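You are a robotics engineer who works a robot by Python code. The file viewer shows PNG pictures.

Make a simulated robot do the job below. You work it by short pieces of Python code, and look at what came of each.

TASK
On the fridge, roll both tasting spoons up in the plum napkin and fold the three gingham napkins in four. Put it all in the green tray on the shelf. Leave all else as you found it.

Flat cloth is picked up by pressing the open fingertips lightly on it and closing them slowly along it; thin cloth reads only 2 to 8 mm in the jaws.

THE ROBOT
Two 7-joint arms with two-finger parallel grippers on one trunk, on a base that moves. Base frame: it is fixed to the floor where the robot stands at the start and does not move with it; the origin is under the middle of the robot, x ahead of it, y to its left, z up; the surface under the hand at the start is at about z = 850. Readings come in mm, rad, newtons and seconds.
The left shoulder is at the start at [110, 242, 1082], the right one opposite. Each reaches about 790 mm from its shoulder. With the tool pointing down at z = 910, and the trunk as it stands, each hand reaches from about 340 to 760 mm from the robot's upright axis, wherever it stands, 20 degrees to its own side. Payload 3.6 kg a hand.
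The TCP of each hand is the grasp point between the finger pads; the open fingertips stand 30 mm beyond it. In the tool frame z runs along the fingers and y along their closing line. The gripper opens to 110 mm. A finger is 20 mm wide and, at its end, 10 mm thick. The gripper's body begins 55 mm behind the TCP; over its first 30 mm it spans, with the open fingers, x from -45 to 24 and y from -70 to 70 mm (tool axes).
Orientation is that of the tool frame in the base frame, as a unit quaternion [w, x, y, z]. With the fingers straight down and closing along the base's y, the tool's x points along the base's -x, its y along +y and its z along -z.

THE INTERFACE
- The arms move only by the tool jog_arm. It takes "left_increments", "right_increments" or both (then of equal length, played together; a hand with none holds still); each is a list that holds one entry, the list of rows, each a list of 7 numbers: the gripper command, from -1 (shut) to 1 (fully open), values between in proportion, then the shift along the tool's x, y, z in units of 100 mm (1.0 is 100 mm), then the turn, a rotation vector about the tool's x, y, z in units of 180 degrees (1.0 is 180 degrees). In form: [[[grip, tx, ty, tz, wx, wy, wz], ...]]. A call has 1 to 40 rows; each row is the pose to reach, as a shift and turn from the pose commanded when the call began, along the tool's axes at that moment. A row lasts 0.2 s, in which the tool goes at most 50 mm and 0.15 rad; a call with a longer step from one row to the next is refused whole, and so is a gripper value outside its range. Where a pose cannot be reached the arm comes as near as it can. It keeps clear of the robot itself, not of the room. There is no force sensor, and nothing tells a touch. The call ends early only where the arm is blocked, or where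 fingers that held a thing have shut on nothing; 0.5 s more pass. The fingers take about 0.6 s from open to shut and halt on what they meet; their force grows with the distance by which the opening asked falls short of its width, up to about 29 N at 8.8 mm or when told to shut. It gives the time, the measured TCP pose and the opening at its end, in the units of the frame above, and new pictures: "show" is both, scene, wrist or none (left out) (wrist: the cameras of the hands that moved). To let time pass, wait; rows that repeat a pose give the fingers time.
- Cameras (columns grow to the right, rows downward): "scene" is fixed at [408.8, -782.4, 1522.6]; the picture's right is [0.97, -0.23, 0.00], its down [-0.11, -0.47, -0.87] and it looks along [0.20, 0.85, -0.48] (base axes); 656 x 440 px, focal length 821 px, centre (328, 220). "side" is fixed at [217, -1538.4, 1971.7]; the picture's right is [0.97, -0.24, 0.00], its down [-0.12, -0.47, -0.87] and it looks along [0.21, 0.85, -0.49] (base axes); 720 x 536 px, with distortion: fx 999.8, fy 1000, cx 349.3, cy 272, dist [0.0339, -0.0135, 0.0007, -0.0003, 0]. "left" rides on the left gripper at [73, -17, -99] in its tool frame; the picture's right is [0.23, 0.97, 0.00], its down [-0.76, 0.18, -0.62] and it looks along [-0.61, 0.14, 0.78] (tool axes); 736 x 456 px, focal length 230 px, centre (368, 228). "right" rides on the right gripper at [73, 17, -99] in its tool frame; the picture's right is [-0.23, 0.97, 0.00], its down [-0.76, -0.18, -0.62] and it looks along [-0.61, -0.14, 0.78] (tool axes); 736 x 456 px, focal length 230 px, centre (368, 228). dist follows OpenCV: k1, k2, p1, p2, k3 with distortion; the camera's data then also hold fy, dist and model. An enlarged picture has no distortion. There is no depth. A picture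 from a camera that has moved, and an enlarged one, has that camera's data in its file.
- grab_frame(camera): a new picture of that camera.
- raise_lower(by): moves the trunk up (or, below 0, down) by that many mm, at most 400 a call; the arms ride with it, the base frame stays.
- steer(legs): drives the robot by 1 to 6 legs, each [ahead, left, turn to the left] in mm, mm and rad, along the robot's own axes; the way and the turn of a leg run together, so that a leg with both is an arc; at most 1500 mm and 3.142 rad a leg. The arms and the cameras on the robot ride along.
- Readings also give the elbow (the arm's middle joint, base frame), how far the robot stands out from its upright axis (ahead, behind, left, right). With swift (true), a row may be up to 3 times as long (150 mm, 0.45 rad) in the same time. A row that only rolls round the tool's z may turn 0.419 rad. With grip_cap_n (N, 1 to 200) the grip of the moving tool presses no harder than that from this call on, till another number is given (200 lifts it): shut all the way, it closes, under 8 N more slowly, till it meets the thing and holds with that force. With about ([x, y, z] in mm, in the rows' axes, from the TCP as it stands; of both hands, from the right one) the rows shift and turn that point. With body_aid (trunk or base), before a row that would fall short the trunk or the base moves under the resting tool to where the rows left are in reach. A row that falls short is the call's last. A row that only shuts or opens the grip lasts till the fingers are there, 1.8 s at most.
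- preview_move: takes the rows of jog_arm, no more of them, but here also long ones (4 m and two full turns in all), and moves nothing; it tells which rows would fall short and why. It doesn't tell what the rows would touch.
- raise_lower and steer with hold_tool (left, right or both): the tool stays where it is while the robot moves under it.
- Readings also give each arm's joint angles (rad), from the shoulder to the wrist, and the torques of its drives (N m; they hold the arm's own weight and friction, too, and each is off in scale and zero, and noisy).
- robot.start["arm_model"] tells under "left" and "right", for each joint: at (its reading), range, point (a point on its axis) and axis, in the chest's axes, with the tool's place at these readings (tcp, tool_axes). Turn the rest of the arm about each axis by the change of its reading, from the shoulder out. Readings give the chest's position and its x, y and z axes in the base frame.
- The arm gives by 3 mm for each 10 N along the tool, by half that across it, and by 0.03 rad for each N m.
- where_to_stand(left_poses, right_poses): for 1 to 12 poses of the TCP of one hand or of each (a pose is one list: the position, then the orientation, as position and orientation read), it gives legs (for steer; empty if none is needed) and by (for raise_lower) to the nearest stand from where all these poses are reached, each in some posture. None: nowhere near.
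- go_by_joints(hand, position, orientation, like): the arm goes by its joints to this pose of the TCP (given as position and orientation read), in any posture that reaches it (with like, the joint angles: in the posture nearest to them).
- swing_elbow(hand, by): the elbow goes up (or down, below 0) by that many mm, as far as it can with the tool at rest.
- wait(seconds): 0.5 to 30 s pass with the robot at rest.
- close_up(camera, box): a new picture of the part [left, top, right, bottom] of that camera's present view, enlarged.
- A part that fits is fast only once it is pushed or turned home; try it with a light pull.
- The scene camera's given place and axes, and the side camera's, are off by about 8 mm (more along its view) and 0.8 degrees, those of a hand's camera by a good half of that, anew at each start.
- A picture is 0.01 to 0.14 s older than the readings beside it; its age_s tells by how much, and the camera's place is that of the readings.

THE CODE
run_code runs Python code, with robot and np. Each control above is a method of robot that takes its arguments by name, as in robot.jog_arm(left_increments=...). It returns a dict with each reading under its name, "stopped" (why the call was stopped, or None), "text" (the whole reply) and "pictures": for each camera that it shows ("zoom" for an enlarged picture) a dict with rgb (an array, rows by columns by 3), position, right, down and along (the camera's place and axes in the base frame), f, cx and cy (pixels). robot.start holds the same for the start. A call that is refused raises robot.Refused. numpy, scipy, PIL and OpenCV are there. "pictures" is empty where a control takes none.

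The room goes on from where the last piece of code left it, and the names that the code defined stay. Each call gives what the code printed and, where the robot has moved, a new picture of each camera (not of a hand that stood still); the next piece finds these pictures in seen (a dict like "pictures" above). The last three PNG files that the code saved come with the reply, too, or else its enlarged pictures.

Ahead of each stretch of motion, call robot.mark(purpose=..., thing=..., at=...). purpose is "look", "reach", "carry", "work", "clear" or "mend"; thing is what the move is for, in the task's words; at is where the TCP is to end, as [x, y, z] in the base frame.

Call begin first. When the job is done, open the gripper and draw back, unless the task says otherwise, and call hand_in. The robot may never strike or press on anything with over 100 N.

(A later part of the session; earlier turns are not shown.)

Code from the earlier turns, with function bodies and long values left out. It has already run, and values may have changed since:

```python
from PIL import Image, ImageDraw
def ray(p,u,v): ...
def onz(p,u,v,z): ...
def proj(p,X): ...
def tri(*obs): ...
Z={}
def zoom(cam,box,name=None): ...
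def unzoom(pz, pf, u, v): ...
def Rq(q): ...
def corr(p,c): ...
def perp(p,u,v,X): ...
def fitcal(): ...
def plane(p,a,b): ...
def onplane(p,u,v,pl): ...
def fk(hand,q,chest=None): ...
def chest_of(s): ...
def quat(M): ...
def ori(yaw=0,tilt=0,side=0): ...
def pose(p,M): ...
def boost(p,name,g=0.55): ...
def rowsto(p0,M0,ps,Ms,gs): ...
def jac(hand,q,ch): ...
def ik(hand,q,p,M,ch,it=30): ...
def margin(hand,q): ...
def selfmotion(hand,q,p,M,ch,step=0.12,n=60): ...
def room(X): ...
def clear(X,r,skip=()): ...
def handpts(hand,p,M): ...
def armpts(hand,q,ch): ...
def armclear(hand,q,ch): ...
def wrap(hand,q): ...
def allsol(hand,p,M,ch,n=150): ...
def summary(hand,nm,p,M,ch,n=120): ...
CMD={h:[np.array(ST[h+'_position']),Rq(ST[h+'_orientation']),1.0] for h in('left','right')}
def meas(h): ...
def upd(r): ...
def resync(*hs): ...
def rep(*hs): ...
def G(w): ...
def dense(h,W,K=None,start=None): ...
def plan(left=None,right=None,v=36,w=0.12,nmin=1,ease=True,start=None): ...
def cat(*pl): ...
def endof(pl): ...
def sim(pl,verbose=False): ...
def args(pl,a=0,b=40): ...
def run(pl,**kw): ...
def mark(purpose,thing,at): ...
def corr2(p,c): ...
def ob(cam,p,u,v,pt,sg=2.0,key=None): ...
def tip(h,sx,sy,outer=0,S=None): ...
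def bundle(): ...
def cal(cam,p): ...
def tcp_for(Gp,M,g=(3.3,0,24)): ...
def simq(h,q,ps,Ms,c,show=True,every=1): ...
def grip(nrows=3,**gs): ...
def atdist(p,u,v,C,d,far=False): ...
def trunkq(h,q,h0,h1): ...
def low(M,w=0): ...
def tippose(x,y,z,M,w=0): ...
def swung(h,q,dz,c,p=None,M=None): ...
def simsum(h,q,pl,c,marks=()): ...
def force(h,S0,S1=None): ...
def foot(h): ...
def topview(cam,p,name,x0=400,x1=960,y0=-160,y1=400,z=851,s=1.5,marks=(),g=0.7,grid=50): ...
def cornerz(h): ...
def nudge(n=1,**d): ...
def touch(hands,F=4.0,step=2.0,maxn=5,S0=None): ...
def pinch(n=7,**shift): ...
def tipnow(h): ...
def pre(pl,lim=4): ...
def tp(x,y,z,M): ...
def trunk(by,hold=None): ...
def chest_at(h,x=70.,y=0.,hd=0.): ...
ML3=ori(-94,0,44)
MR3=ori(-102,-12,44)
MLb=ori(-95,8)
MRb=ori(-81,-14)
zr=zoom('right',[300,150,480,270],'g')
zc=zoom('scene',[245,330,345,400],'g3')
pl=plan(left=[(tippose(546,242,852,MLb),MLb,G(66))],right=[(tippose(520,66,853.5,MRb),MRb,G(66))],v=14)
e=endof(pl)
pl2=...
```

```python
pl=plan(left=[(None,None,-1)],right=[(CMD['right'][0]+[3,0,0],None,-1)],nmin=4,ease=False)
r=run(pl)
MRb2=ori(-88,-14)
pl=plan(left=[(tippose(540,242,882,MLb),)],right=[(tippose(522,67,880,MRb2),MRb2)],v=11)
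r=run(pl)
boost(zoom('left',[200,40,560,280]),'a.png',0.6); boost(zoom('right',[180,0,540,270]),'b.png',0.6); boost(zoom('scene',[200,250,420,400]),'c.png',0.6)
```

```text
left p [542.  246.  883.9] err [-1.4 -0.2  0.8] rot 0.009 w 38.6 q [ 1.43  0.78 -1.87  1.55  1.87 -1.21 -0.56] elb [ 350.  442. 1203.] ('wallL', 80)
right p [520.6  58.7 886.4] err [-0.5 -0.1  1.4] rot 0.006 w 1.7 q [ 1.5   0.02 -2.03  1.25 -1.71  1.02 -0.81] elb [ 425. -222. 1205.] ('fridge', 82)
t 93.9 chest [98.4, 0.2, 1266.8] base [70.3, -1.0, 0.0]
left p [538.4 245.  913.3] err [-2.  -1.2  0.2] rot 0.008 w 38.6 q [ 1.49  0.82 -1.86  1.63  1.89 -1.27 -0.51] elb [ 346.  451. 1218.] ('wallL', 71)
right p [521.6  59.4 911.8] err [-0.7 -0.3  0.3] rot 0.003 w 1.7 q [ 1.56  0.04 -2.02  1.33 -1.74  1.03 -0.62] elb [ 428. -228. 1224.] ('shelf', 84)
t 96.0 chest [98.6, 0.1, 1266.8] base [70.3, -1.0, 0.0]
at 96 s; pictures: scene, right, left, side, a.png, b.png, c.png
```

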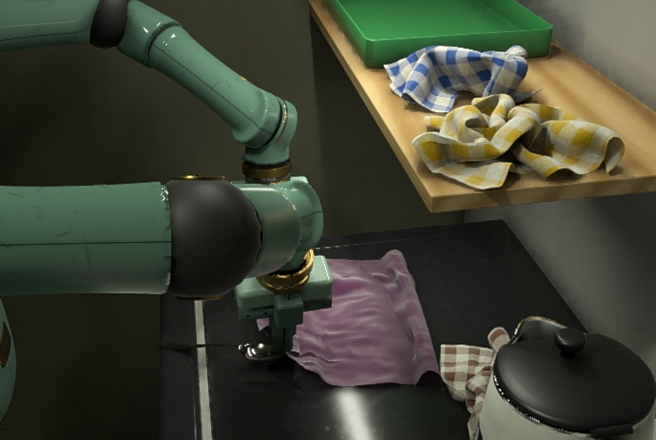

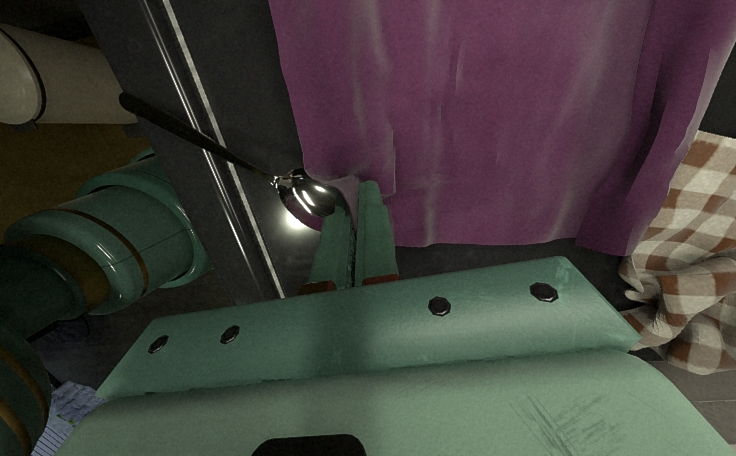

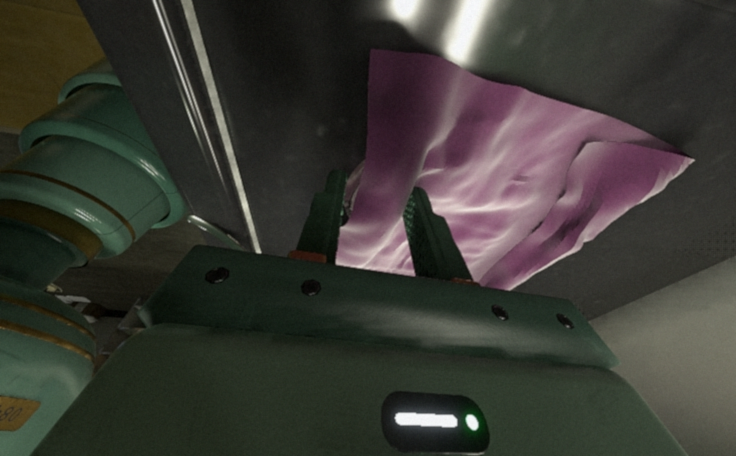

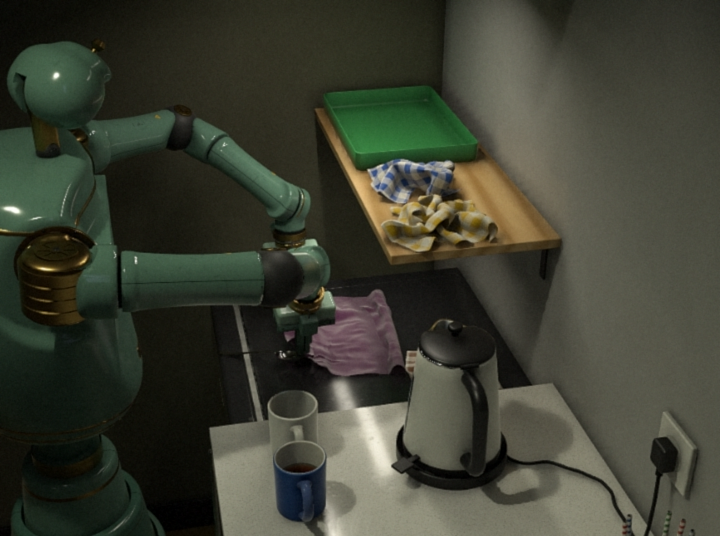

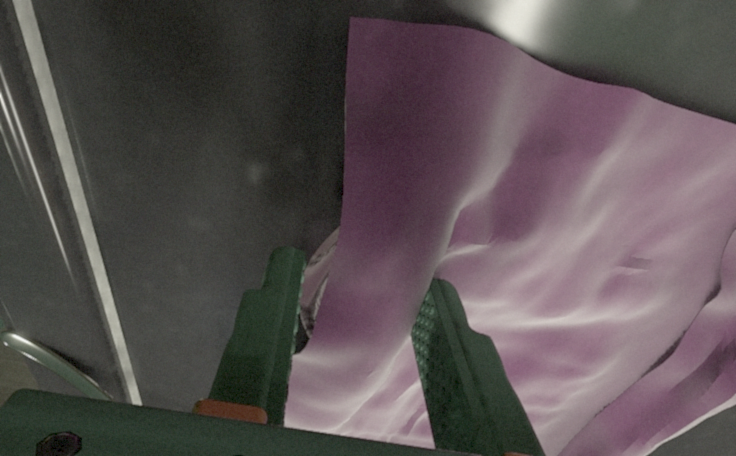

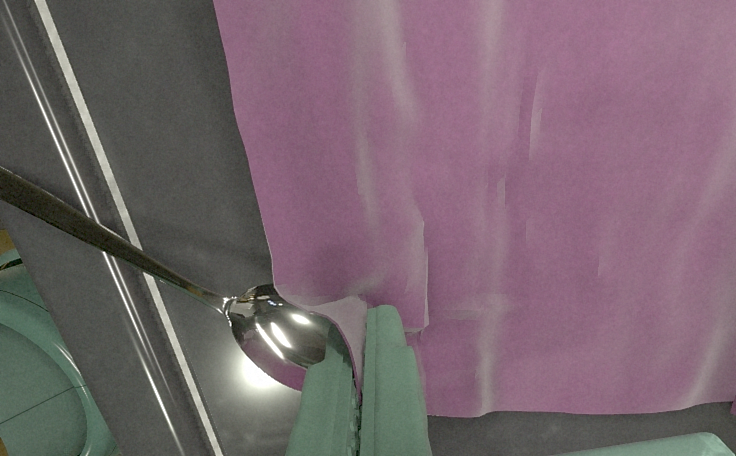

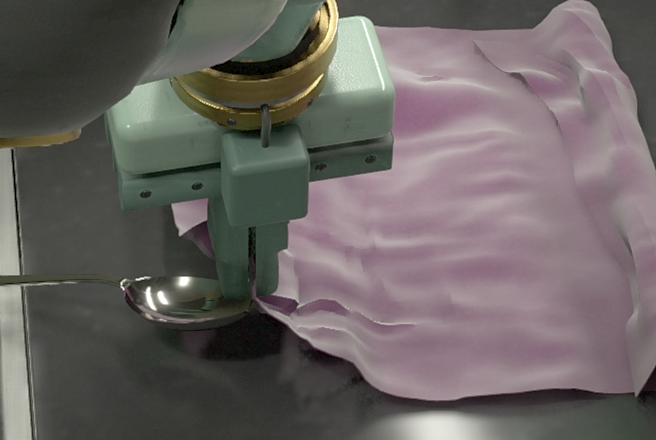

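```python
zr=zoom('right',[90,60,400,260],'g'); zc=zoom('scene',[140,310,320,400],'g2')
a=cal('right',seen['right']); b=cal('scene',seen['scene'])
print('A end',onz(a,120,96,852).round(),onz(b,161,346,852).round(),'neck',onz(a,277,180,864).round(),onz(b,241,346,864).round(),'tip',onz(b,285,352,861).round())
pl=plan(left=[(tippose(536,242,975,MLb),)],right=[(tippose(520,67,973,MRb2),)],v=18)
mark('work','plum napkin',pl['left'][0][-1])
if pre(pl):
    r=run(pl)
    boost(zoom('scene',[150,180,450,400]),'c.png',0.6); boost(zoom('side',[210,240,430,400]),'b.png',0.6)
```

```text
A end [369. 158. 852.] [371. 139. 852.] neck [459.  86. 864.] [474.  98. 864.] tip [528.  76. 861.]
sim left 7 margin (0.71, 3, 0) {} end q [ 1.69  0.89 -1.84  1.76  2.07 -1.46 -0.4 ] elb [ 336.  467. 1264.]
sim right 7 margin (0.45, 2, 0) {} end q [ 1.75  0.09 -1.94  1.47 -1.67  1.16 -0.62] elb [ 431. -244. 1284.]
left p [ 534.8  245.  1006.8] err [-1.6 -1.2  0.7] rot 0.009 w 38.6 q [ 1.7   0.89 -1.86  1.76  2.07 -1.44 -0.41] elb [ 335.  467. 1268.] ('wallL', 56)
right p [ 519.3   59.3 1004.6] err [-1.  -0.4  0.1] rot 0.005 w 1.7 q [ 1.76  0.09 -1.96  1.47 -1.66  1.14 -0.61] elb [ 430. -242. 1289.] ('shelf', 70)
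t 98.1 chest [97.7, 0.2, 1269.0] base [70.2, -1.0, 0.0]
at 98 s; pictures: scene, right, left, side, c.png, b.png
```

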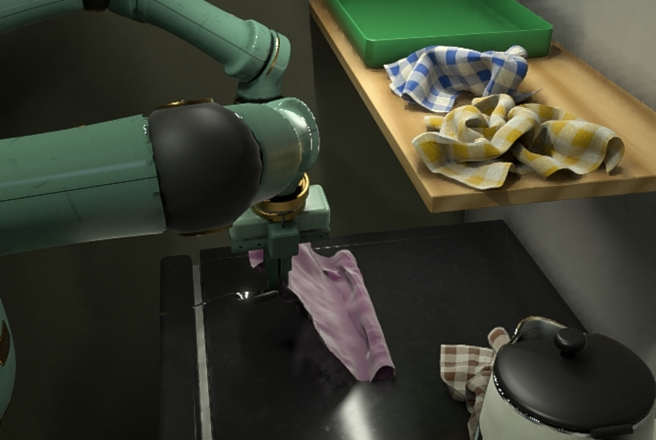

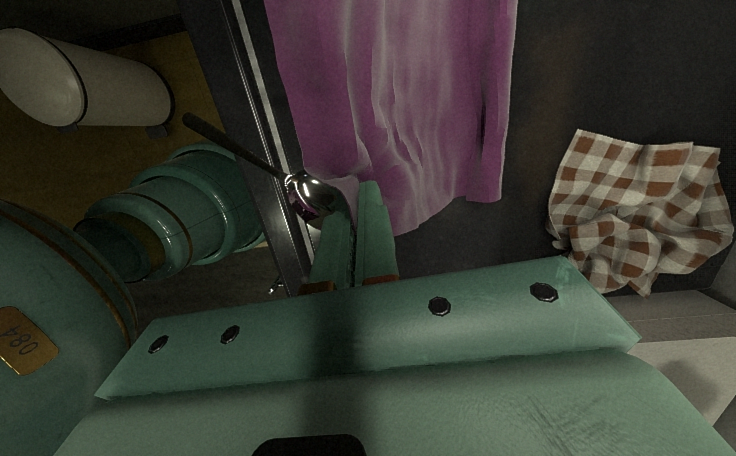

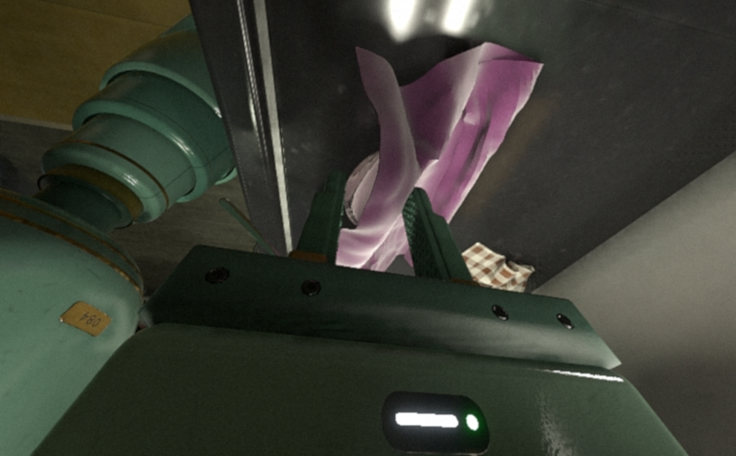

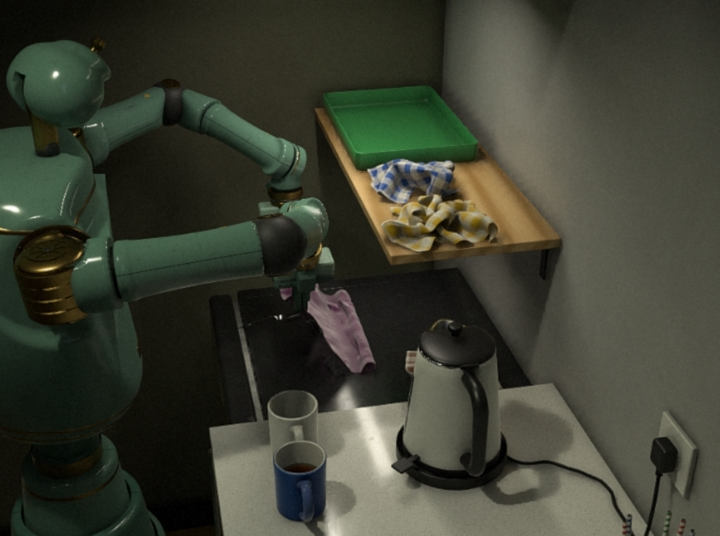

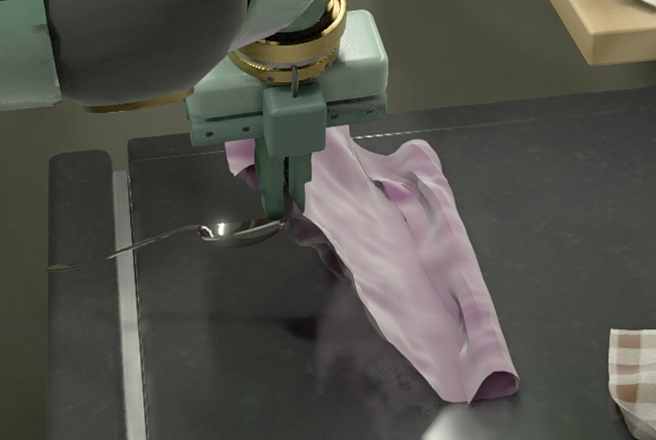

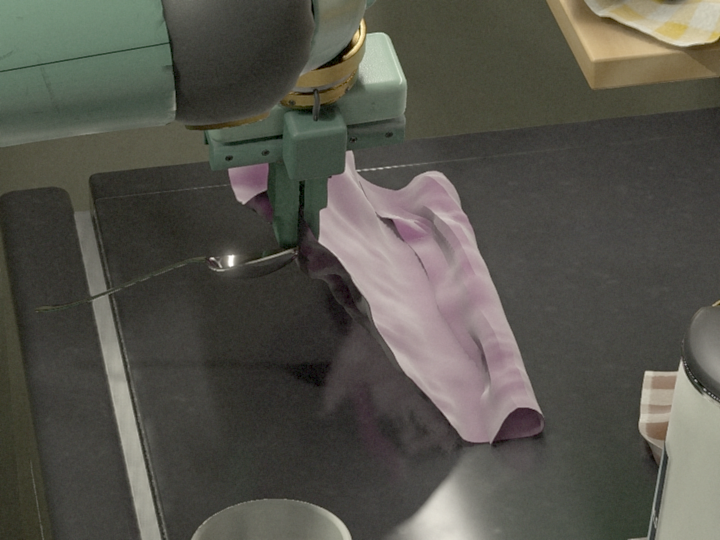

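```python
z1=zoom('right',[150,80,420,250],'g'); boost(z1,'a.png',0.6)
g=robot.grab_frame(camera='right'); p=g['pictures']['right']
z2=zoom('right',[150,80,420,250],'g3'); boost(z2,'b.png',0.6)
print(g['text'])
print(tri((cal('right',seen['right']),185,118),(cal('scene',seen['scene']),172,314)),tri((cal('right',seen['right']),287,177),(cal('scene',seen['scene']),242,295)),tipnow('right'))
```

```text
taken
(array([384.921, 139.072, 908.355]), [8.9, 8.9]) (array([472.377,  84.611, 956.128]), [7.8, 7.8]) [520.     67.    975.419]
at 98 s; pictures: a.png, b.png
```

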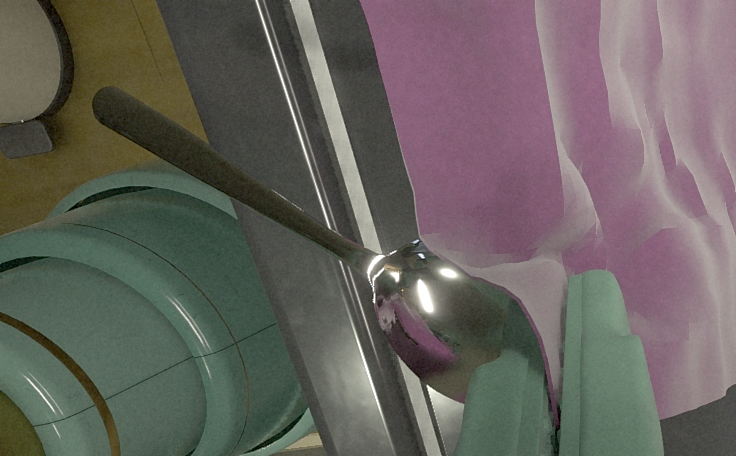

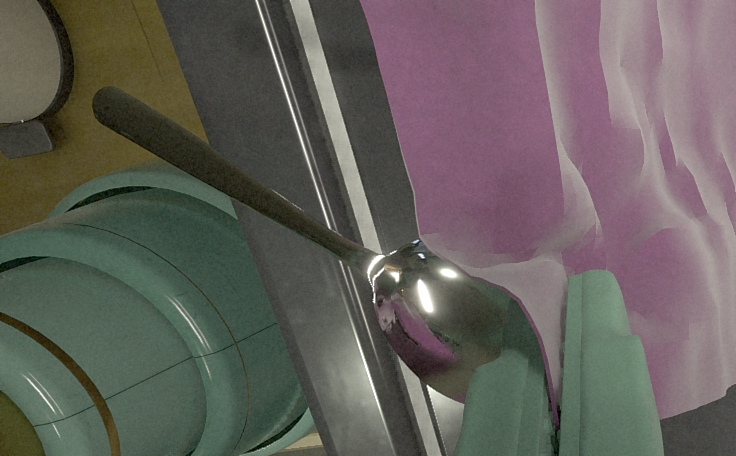

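```python
MRp=ori(-38,-14)
pl=plan(left=[(tippose(544,212,935,MLb),),(tippose(550,188,895,MLb),),(tippose(550,186,868,MLb),)],right=[(tippose(530,40,938,ori(-55,-14)),ori(-55,-14)),(tippose(536,17,897,MRp),MRp),(tippose(536,15,866,MRp),)],v=13,w=0.075)
mark('mend','tasting spoon',pl['right'][0][-1])
if pre(pl):
    r=run(pl)
    boost(zoom('scene',[150,250,400,420]),'c.png',0.6); boost(zoom('right',[150,60,480,280]),'b.png',0.6)
```

```text
sim left 16 margin (0.69, 3, 15) {} end q [ 1.47  0.65 -1.88  1.54  1.87 -1.23 -0.43] elb [ 375.  410. 1209.]
sim right 16 margin (0.43, 2, 15) {'shelf': (22, 10)} end q [ 1.52  0.03 -2.04  1.08 -1.53  1.26 -1.91] elb [ 425. -226. 1213.]
left p [548.5 189.2 899.5] err [-1.9 -1.   0.4] rot 0.008 w 38.6 q [ 1.45  0.66 -1.86  1.55  1.86 -1.24 -0.42] elb [ 373.  412. 1207.] ('shelf', 71)
right p [541.   10.6 898.2] err [-0.7  0.1  0.7] rot 0.003 w 1.7 q [ 1.52  0.04 -2.04  1.09 -1.54  1.26 -1.9 ] elb [ 425. -228. 1213.] ('shelf', 50)
t 102.1 chest [97.9, 0.1, 1268.9] base [70.3, -1.0, 0.0]
at 103 s; pictures: scene, right, left, side, c.png, b.png
```

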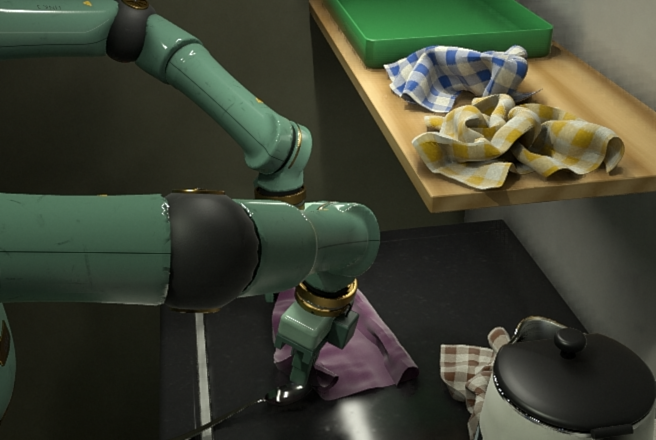

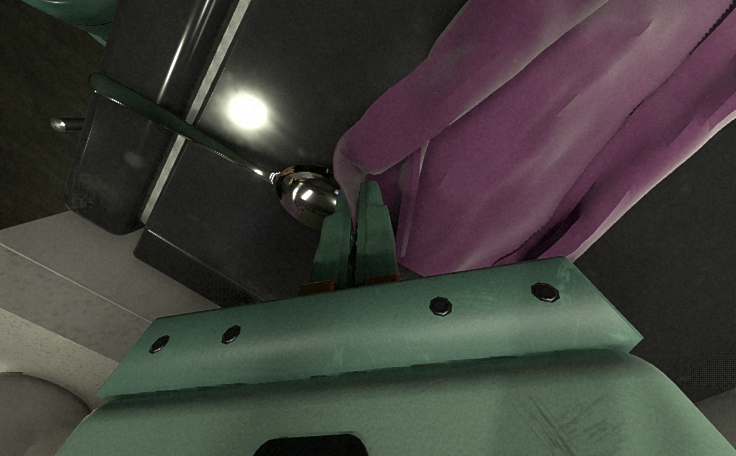

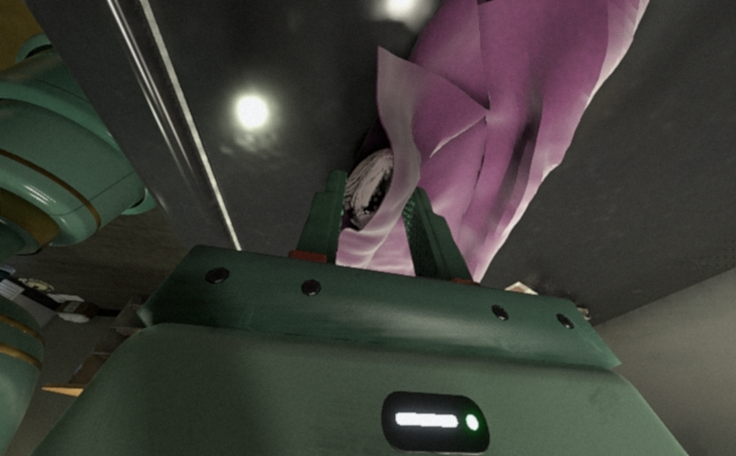

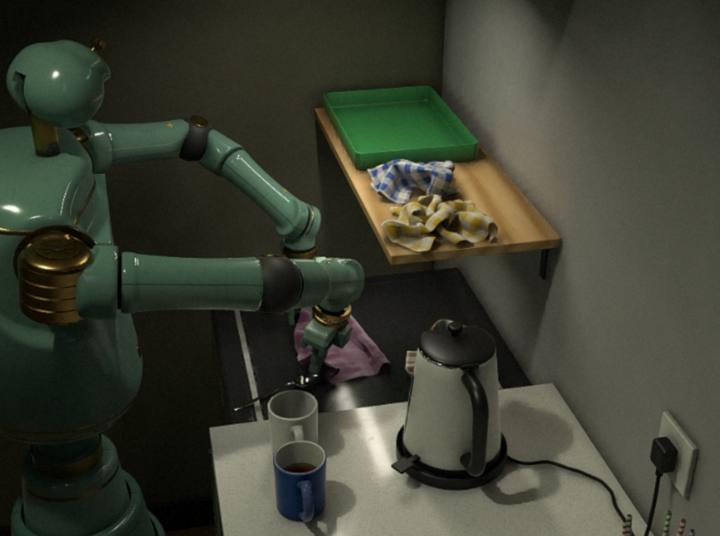

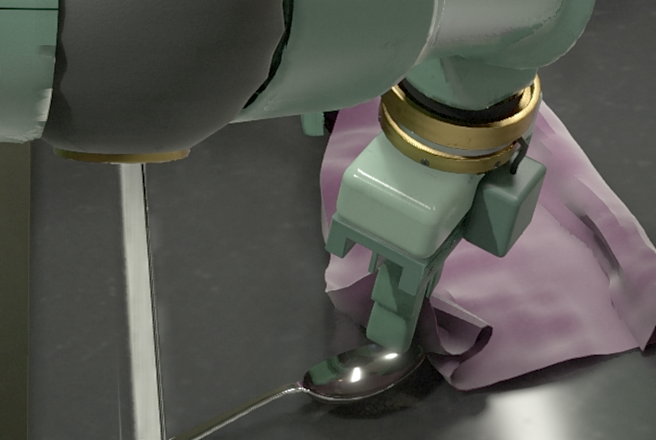

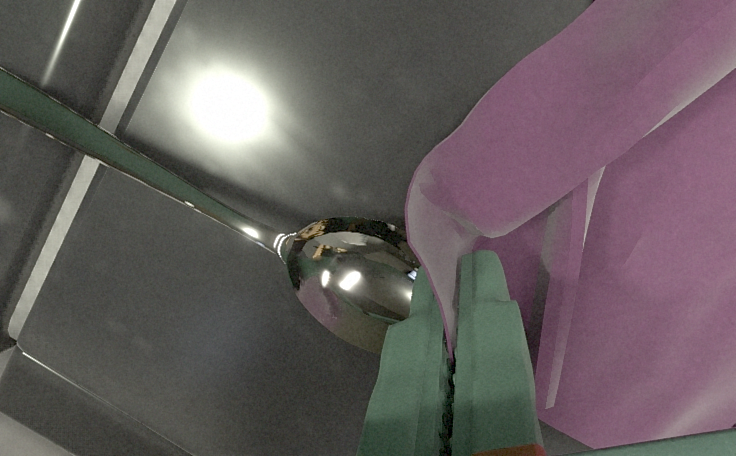

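```python
pl=plan(right=[(None,None,G(9))],nmin=2,ease=False)
pl=cat(pl,plan(right=[(CMD['right'][0]+[1,1,2],None,G(9))],start=endof(pl),nmin=2,ease=False))
r=run(pl)
boost(zoom('scene',[200,320,360,427]),'c.png',0.6); boost(zoom('right',[220,100,460,260]),'b.png',0.6)
```

```text
right p [541.8  11.2 899.9] err [-0.9 -0.3  0.4] rot 0.004 w 8.2 q [ 1.52  0.04 -2.04  1.09 -1.54  1.26 -1.9 ] elb [ 426. -227. 1214.] ('shelf', 48)
t 103.6 chest [97.9, 0.1, 1268.9] base [70.3, -1.0, 0.0]
at 104 s; pictures: scene, right, side, c.png, b.png
```

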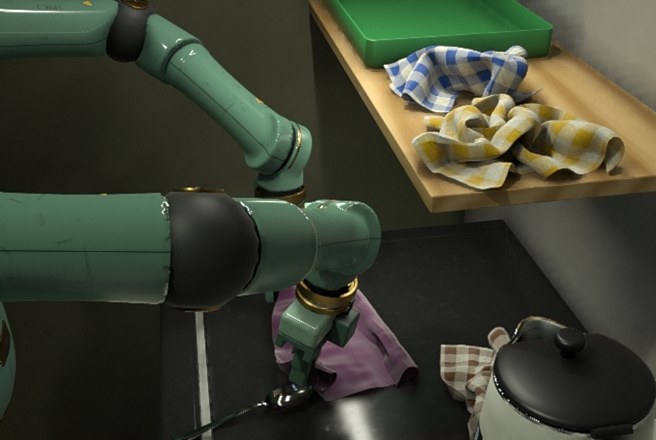

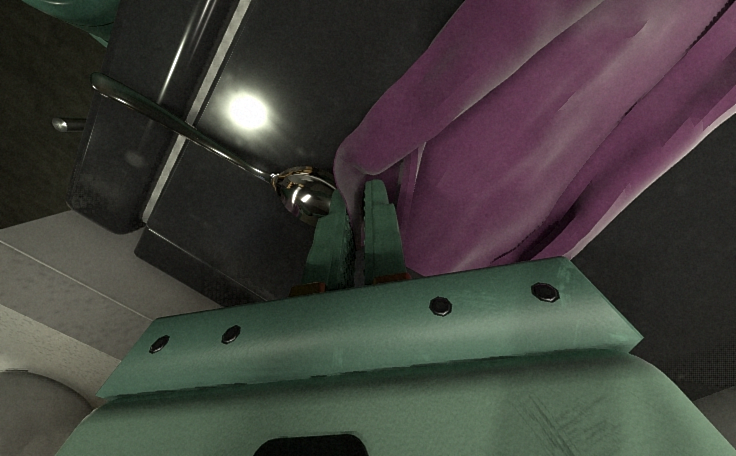

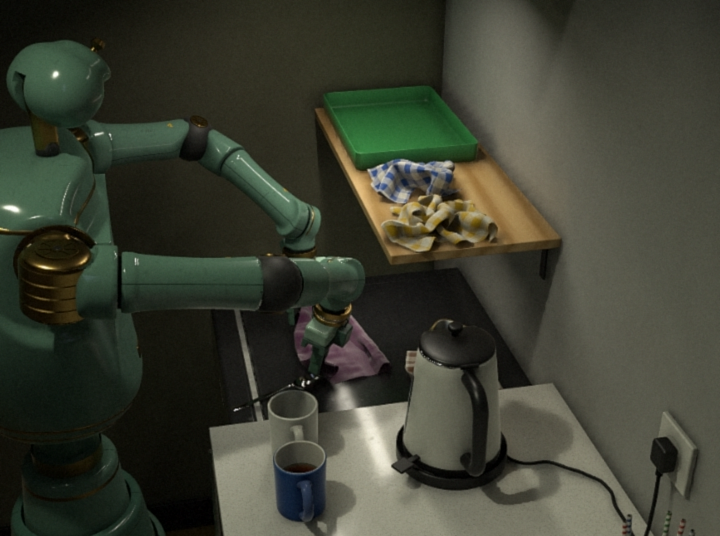

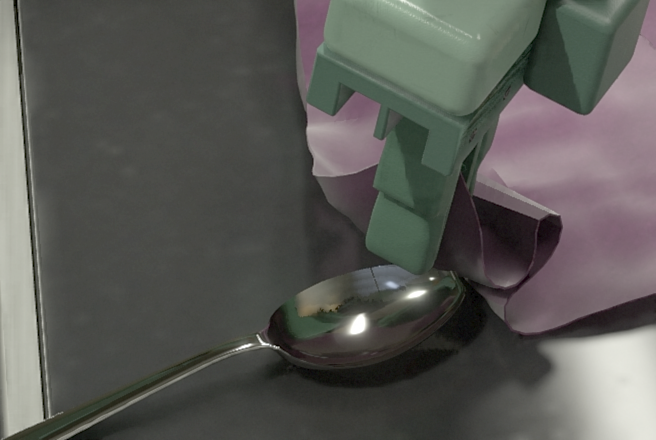

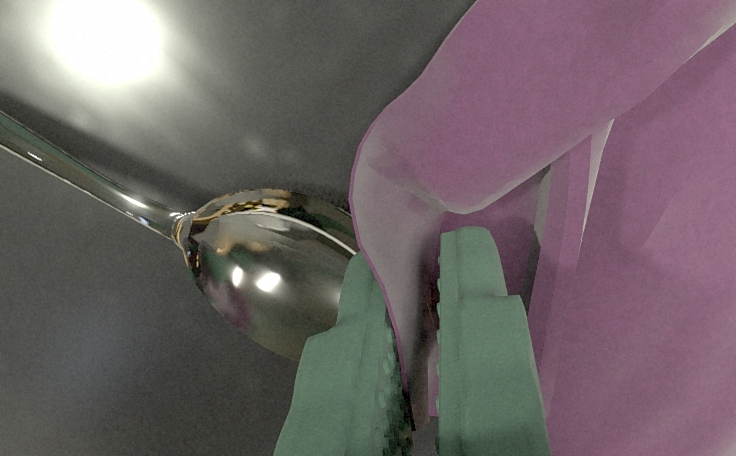

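```python
r=run(plan(right=[(None,None,-1)],nmin=2,ease=False))
MLb2=ori(-93,4); MRb2=ori(-92,-14)
pl=plan(left=[(tippose(540,215,925,MLb),),(tippose(490,255,1030,MLb2),MLb2),(tippose(428,266,1116,MLb2),)],right=[(tippose(532,40,925,ori(-62,-14)),ori(-62,-14)),(tippose(490,74,1030,MRb2),MRb2),(tippose(434,84,1120,MRb2),)],v=24)
mark('work','plum napkin',pl['left'][0][-1])
if pre(pl):
    r=run(pl)
    boost(zoom('scene',[120,130,420,430]),'c.png',0.6); boost(zoom('left',[200,40,560,280]),'a.png',0.6); boost(zoom('right',[180,0,540,270]),'b.png',0.6)
```

```text
right p [542.2  11.5 900.3] err [-0.5 -0.   0.8] rot 0.004 w 1.7 q [ 1.52  0.04 -2.04  1.09 -1.54  1.27 -1.9 ] elb [ 426. -227. 1214.] ('shelf', 47)
t 104.5 chest [97.9, 0.1, 1268.9] base [70.3, -1.0, 0.0]
sim left 15 margin (0.3, 4, 14) {'wallL': (11, 14)} end q [ 2.13  1.15 -1.86  2.21  2.42 -1.83 -0.01] elb [ 258.  515. 1330.]
sim right 15 margin (0.44, 2, 0) {'shelf': (34, 2)} end q [ 2.06  0.13 -1.77  1.79 -1.58  1.31 -0.32] elb [ 407. -253. 1386.]
left p [ 427.7  267.6 1147.2] err [-0.4 -0.5  0.6] rot 0.007 w 38.6 q [ 2.14  1.15 -1.87  2.21  2.44 -1.84 -0.01] elb [ 258.  515. 1329.] ('wallL', 10)
right p [ 433.7   76.9 1152.6] err [-0.   0.2  1.1] rot 0.004 w 1.7 q [ 2.07  0.13 -1.76  1.78 -1.57  1.32 -0.33] elb [ 406. -253. 1387.] ('shelf', 141)
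t 108.0 chest [98.5, 0.3, 1266.9] base [70.3, -1.0, 0.0]
at 110 s; pictures: scene, right, left, side, c.png, a.png, b.png
```

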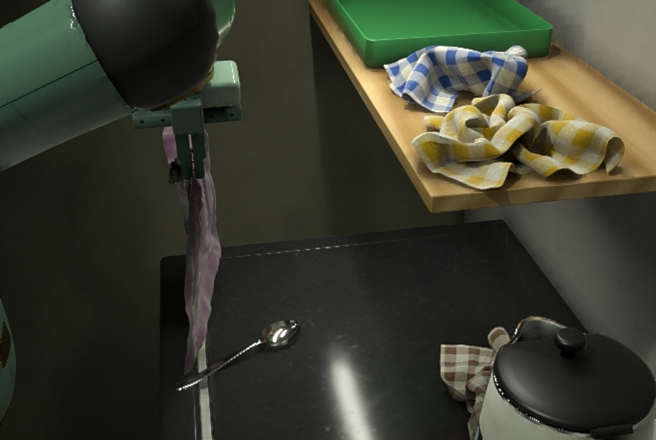

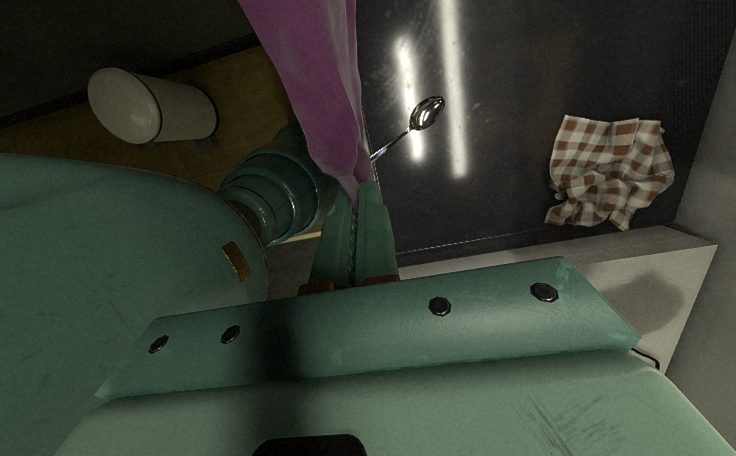

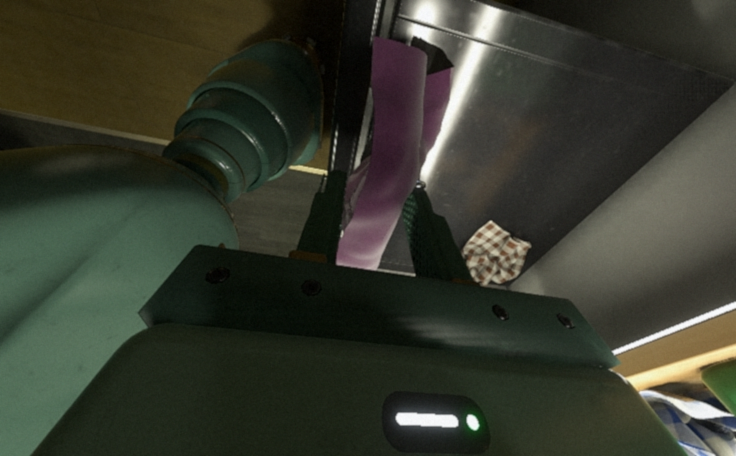

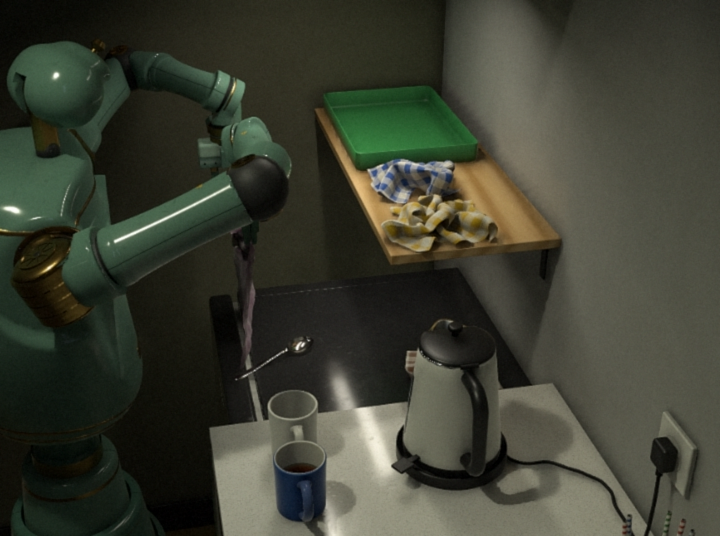

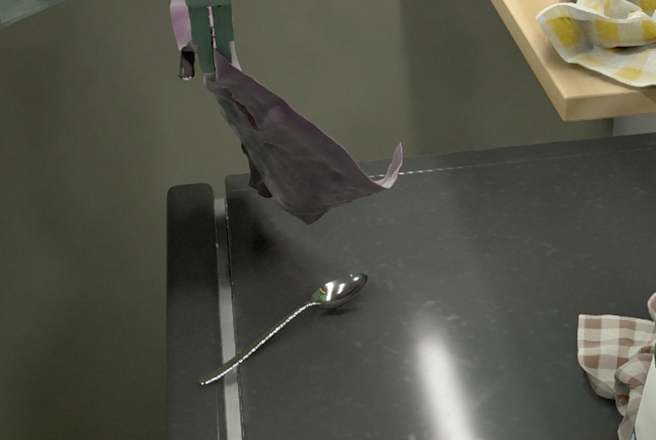

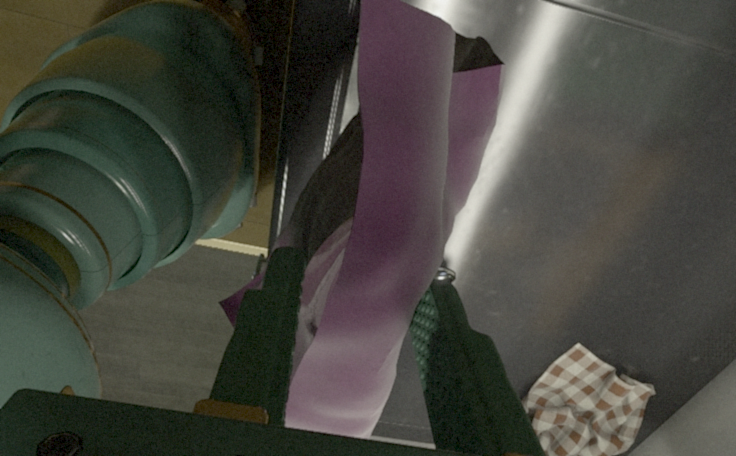

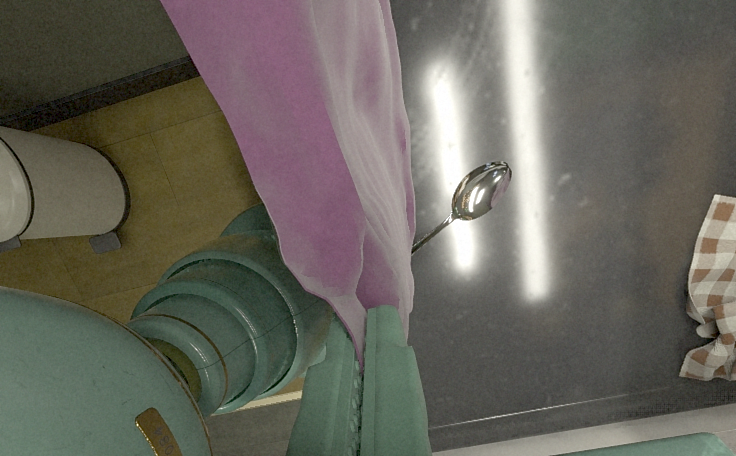

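```python
z=zoom('scene',[150,270,350,404],'g2'); boost(z,'a.png',0.6); topview('scene',z,'b.png',340,620,-60,220,z=856,s=2.5)
ML4=ori(-93,4,18); MR4=ori(-92,-14,18); ML5=ori(-93,6,5); MR5=ori(-92,-16,8)
pl=plan(left=[(tp(465,262,1078,MLb2),ori(-93,2,3)),(tp(535,262,990,ML4),ori(-93,2,14)),(tp(595,262,915,ML4),ML4),(tp(645,262,872,ML5),ML5)],right=[(tp(471,82,1082,MRb2),ori(-92,-14,3)),(tp(542,82,994,MR4),ori(-92,-14,14)),(tp(602,82,922,MR4),MR4),(tp(652,82,880,MR5),MR5)],v=24)
pre(pl)
```

```text
sim left 16 margin (0.32, 4, 0) {'shelf': (24, 15), 'wallL': (13, 0)} end q [ 1.44  0.6  -1.8   1.11  1.97 -1.24 -0.77] elb [ 383.  395. 1201.]
sim right 16 margin (0.18, 2, 15) {'shelf': (24, 15)} end q [ 1.43 -0.22 -1.96  0.54 -1.57  1.07 -1.08] elb [ 406. -146. 1187.]
at 116 s; pictures: scene, side, a.png, b.png
```

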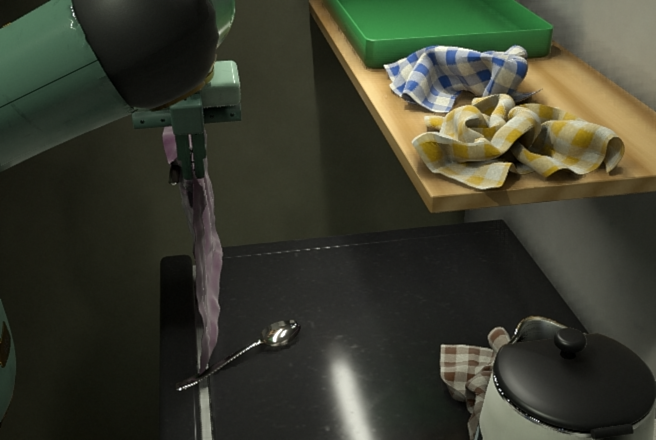

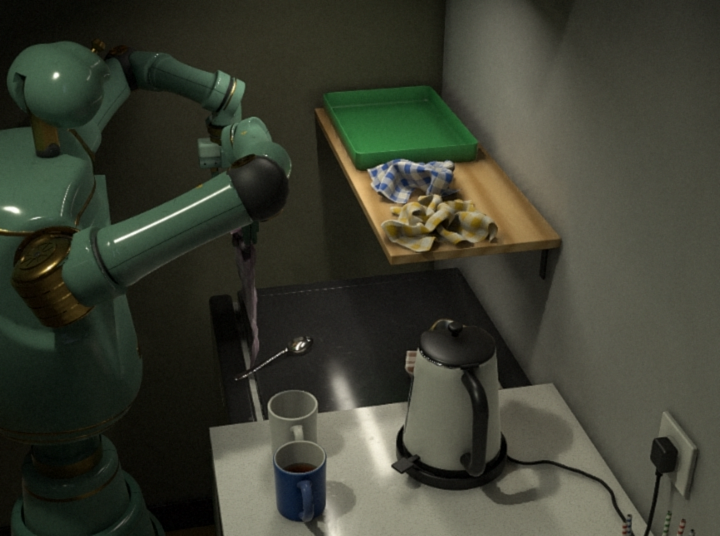

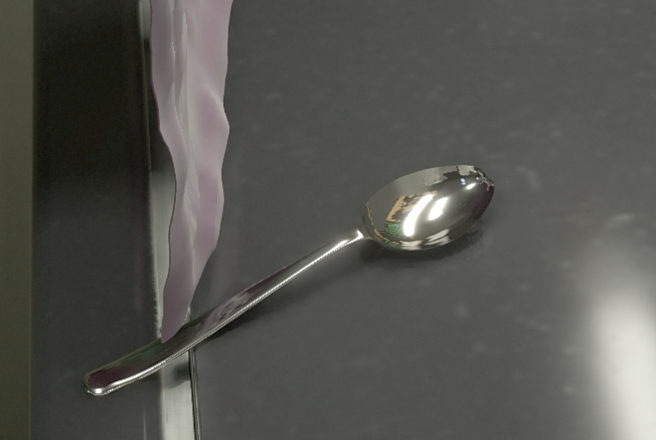

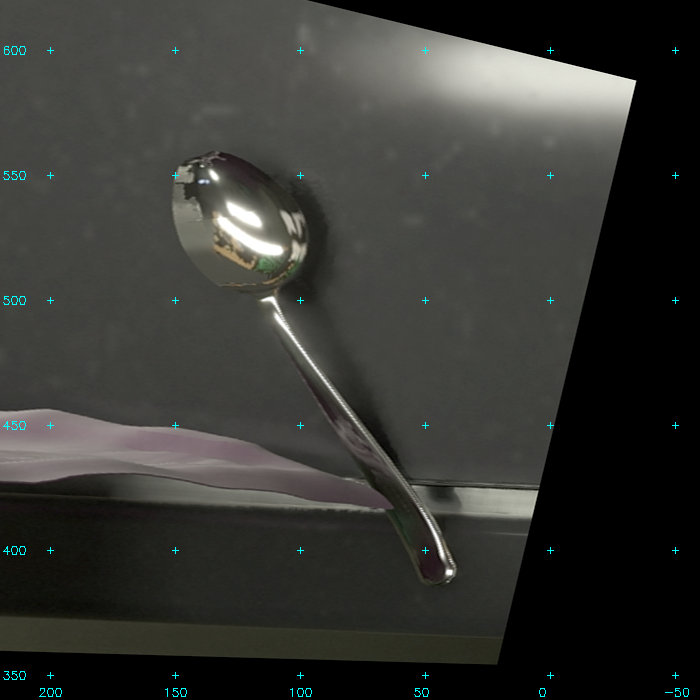

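```python
ML4=ori(-93,4,22); MR4=ori(-92,-16,24); ML5=ori(-93,6,18); MR5=ori(-94,-20,24)
pl=plan(left=[(tp(468,262,1080,MLb2),ori(-93,2,4)),(tp(545,262,1000,ML4),ori(-93,2,16)),(tp(615,262,930,ML4),ML4),(tp(676,262,878,ML5),ML5)],right=[(tp(474,82,1084,MRb2),ori(-92,-14,4)),(tp(552,82,1004,MR4),ori(-92,-14,16)),(tp(622,82,934,MR4),MR4),(tp(684,82,884,MR5),MR5)],v=22)
mark('work','plum napkin',pl['left'][0][-1])
if pre(pl):
    r=run(pl)
    z=zoom('scene',[150,200,480,420],'g2'); boost(z,'c.png',0.6); boost(zoom('left',[100,0,560,285]),'a.png',0.6); boost(zoom('right',[60,0,540,297]),'b.png',0.6)
```

```text
sim left 18 margin (0.32, 4, 0) {'shelf': (35, 17), 'wallL': (13, 0)} end q [ 1.43  0.66 -1.79  1.22  1.68 -1.   -0.7 ] elb [ 373.  411. 1199.]
sim right 18 margin (0.28, 2, 17) {} end q [ 1.47 -0.13 -2.05  0.83 -1.91  0.73 -0.45] elb [ 416. -177. 1195.]
left p [664.9 264.4 906.4] err [-2.  -1.1  0. ] rot 0.004 w 38.6 q [ 1.43  0.66 -1.8   1.24  1.68 -0.99 -0.69] elb [ 373.  412. 1201.] ('shelf', 35)
right p [669.6  72.6 909.9] err [-1.6 -0.9  0.1] rot 0.006 w 1.7 q [ 1.47 -0.11 -2.04  0.86 -1.95  0.74 -0.41] elb [ 417. -181. 1196.] ('shelf', 52)
t 120.7 chest [98.5, 0.2, 1266.9] base [70.2, -1.0, 0.0]
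at 121 s; pictures: scene, right, left, side, c.png, a.png, b.png
```

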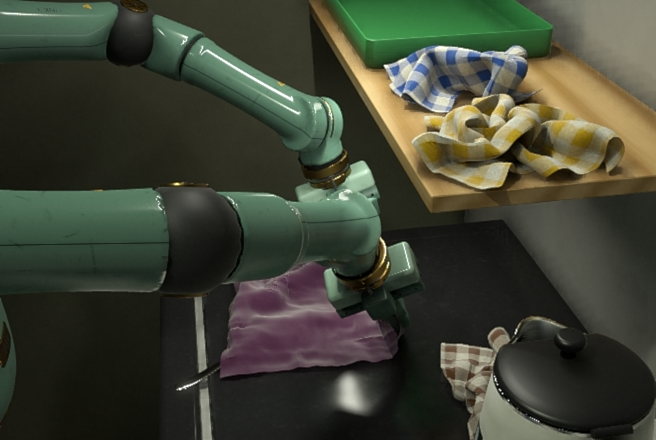

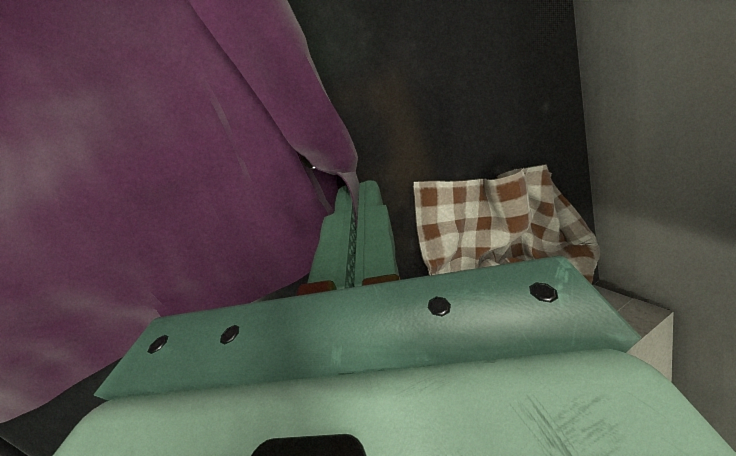

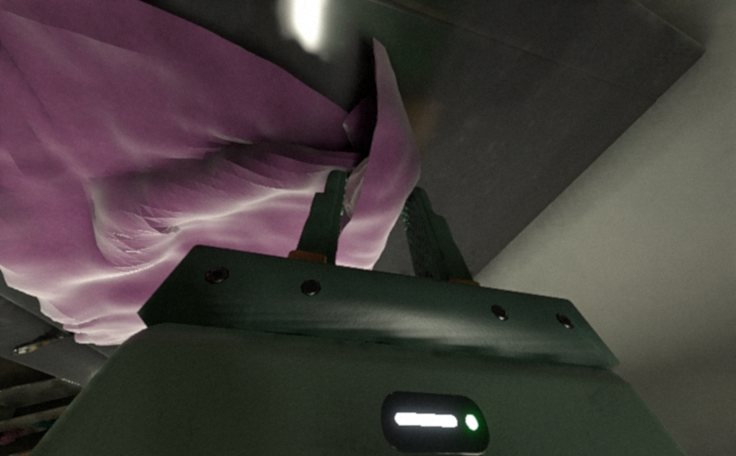

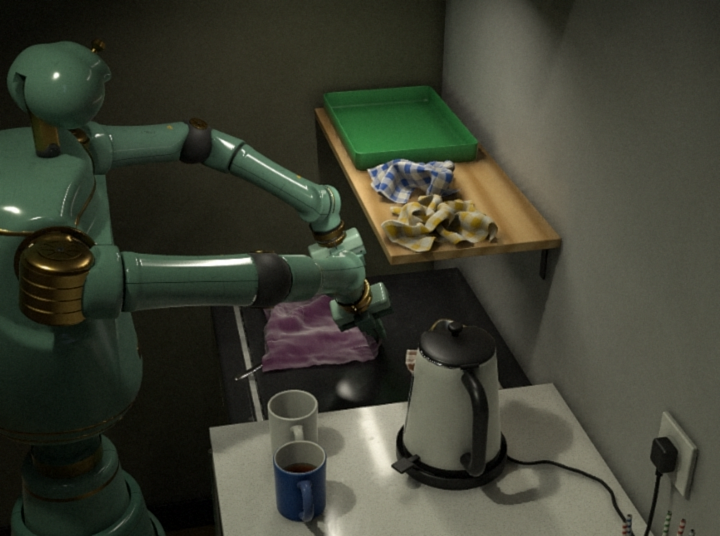

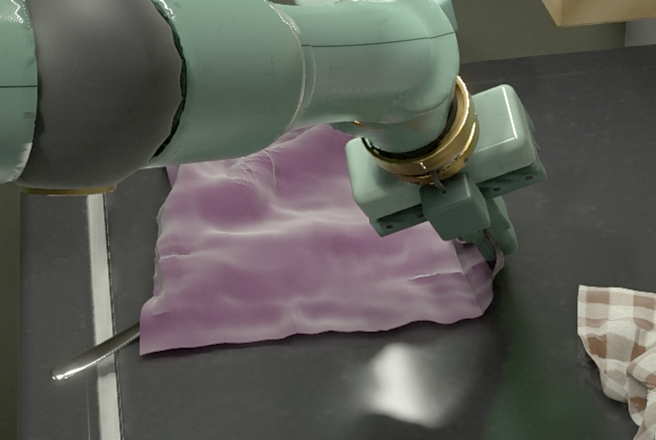

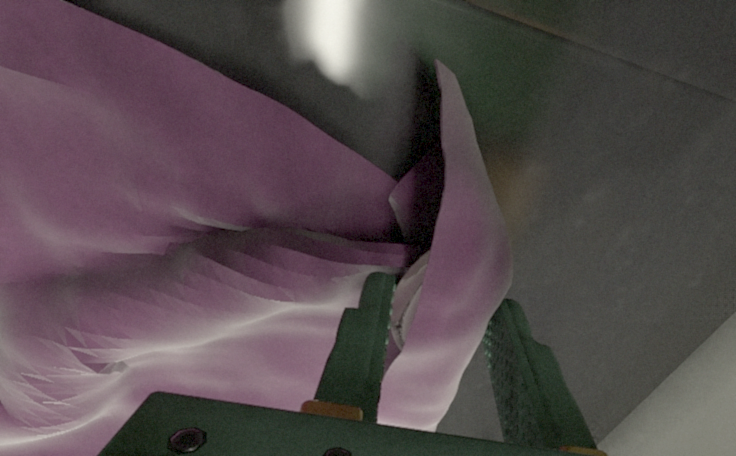

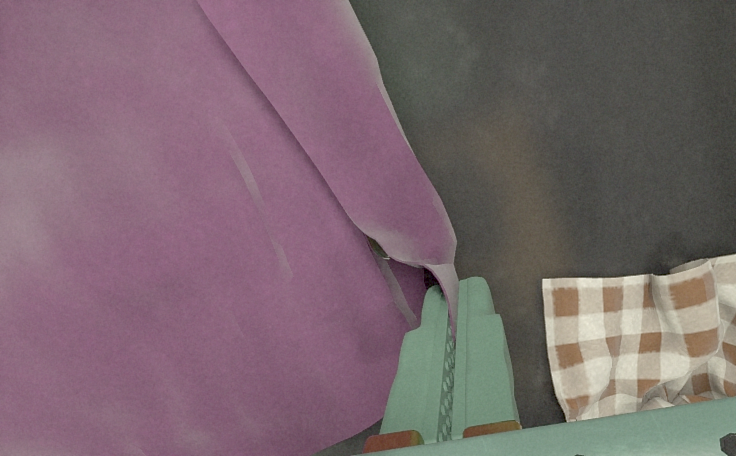

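```python
mark('clear','tasting spoon',tp(640,262,915,ML5))
pl=plan(left=[(tp(675,262,867,ML5),)],nmin=2)
pl=cat(pl,plan(left=[(None,None,G(54))],start=endof(pl),nmin=3,ease=False))
r=run(pl)
MLa=ori(25,8)
pl=plan(left=[(tp(662,262,905,ML5),),(tp(560,215,935,ori(-50,8,8)),ori(-50,8,8),G(44)),(tp(440,95,915,ori(15,8)),ori(15,8),G(36)),(tippose(416,66,872,MLa),MLa)],v=34)
mark('reach','tasting spoon',pl['left'][0][-1])
if pre(pl):
    r=run(pl)
    topview('left',zoom('left',[240,60,520,260]),'a.png',350,500,0,140,z=851,s=4,marks=foot('left'),grid=20)
    z=zoom('scene',[150,200,480,420],'g2'); boost(z,'c.png',0.6); boost(zoom('right',[60,0,540,297]),'b.png',0.6)
```

```text
left p [664.  264.7 895.8] err [-1.9 -0.8  0.4] rot 0.004 w 53.5 q [ 1.41  0.65 -1.8   1.22  1.67 -0.97 -0.7 ] elb [ 373.  409. 1195.] ('shelf', 45)
t 121.7 chest [98.6, 0.3, 1266.9] base [70.3, -1.0, 0.0]
sim left 22 margin (0.3, 7, 21) {'shelf': (23, 1)} end q [ 1.56  0.3  -2.08  2.    1.54 -1.44  2.7 ] elb [ 421.  309. 1223.]
left p [409.8  63.1 903.6] err [-2.4 -1.1  0.5] rot 0.006 w 37.6 q [ 1.58  0.28 -2.1   2.01  1.55 -1.43  2.71] elb [ 422.  305. 1228.] ('fridge', 108)
t 126.9 chest [98.6, 0.0, 1266.7] base [70.2, -1.0, 0.0]
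at 127 s; pictures: scene, left, side, a.png, c.png, b.png
```

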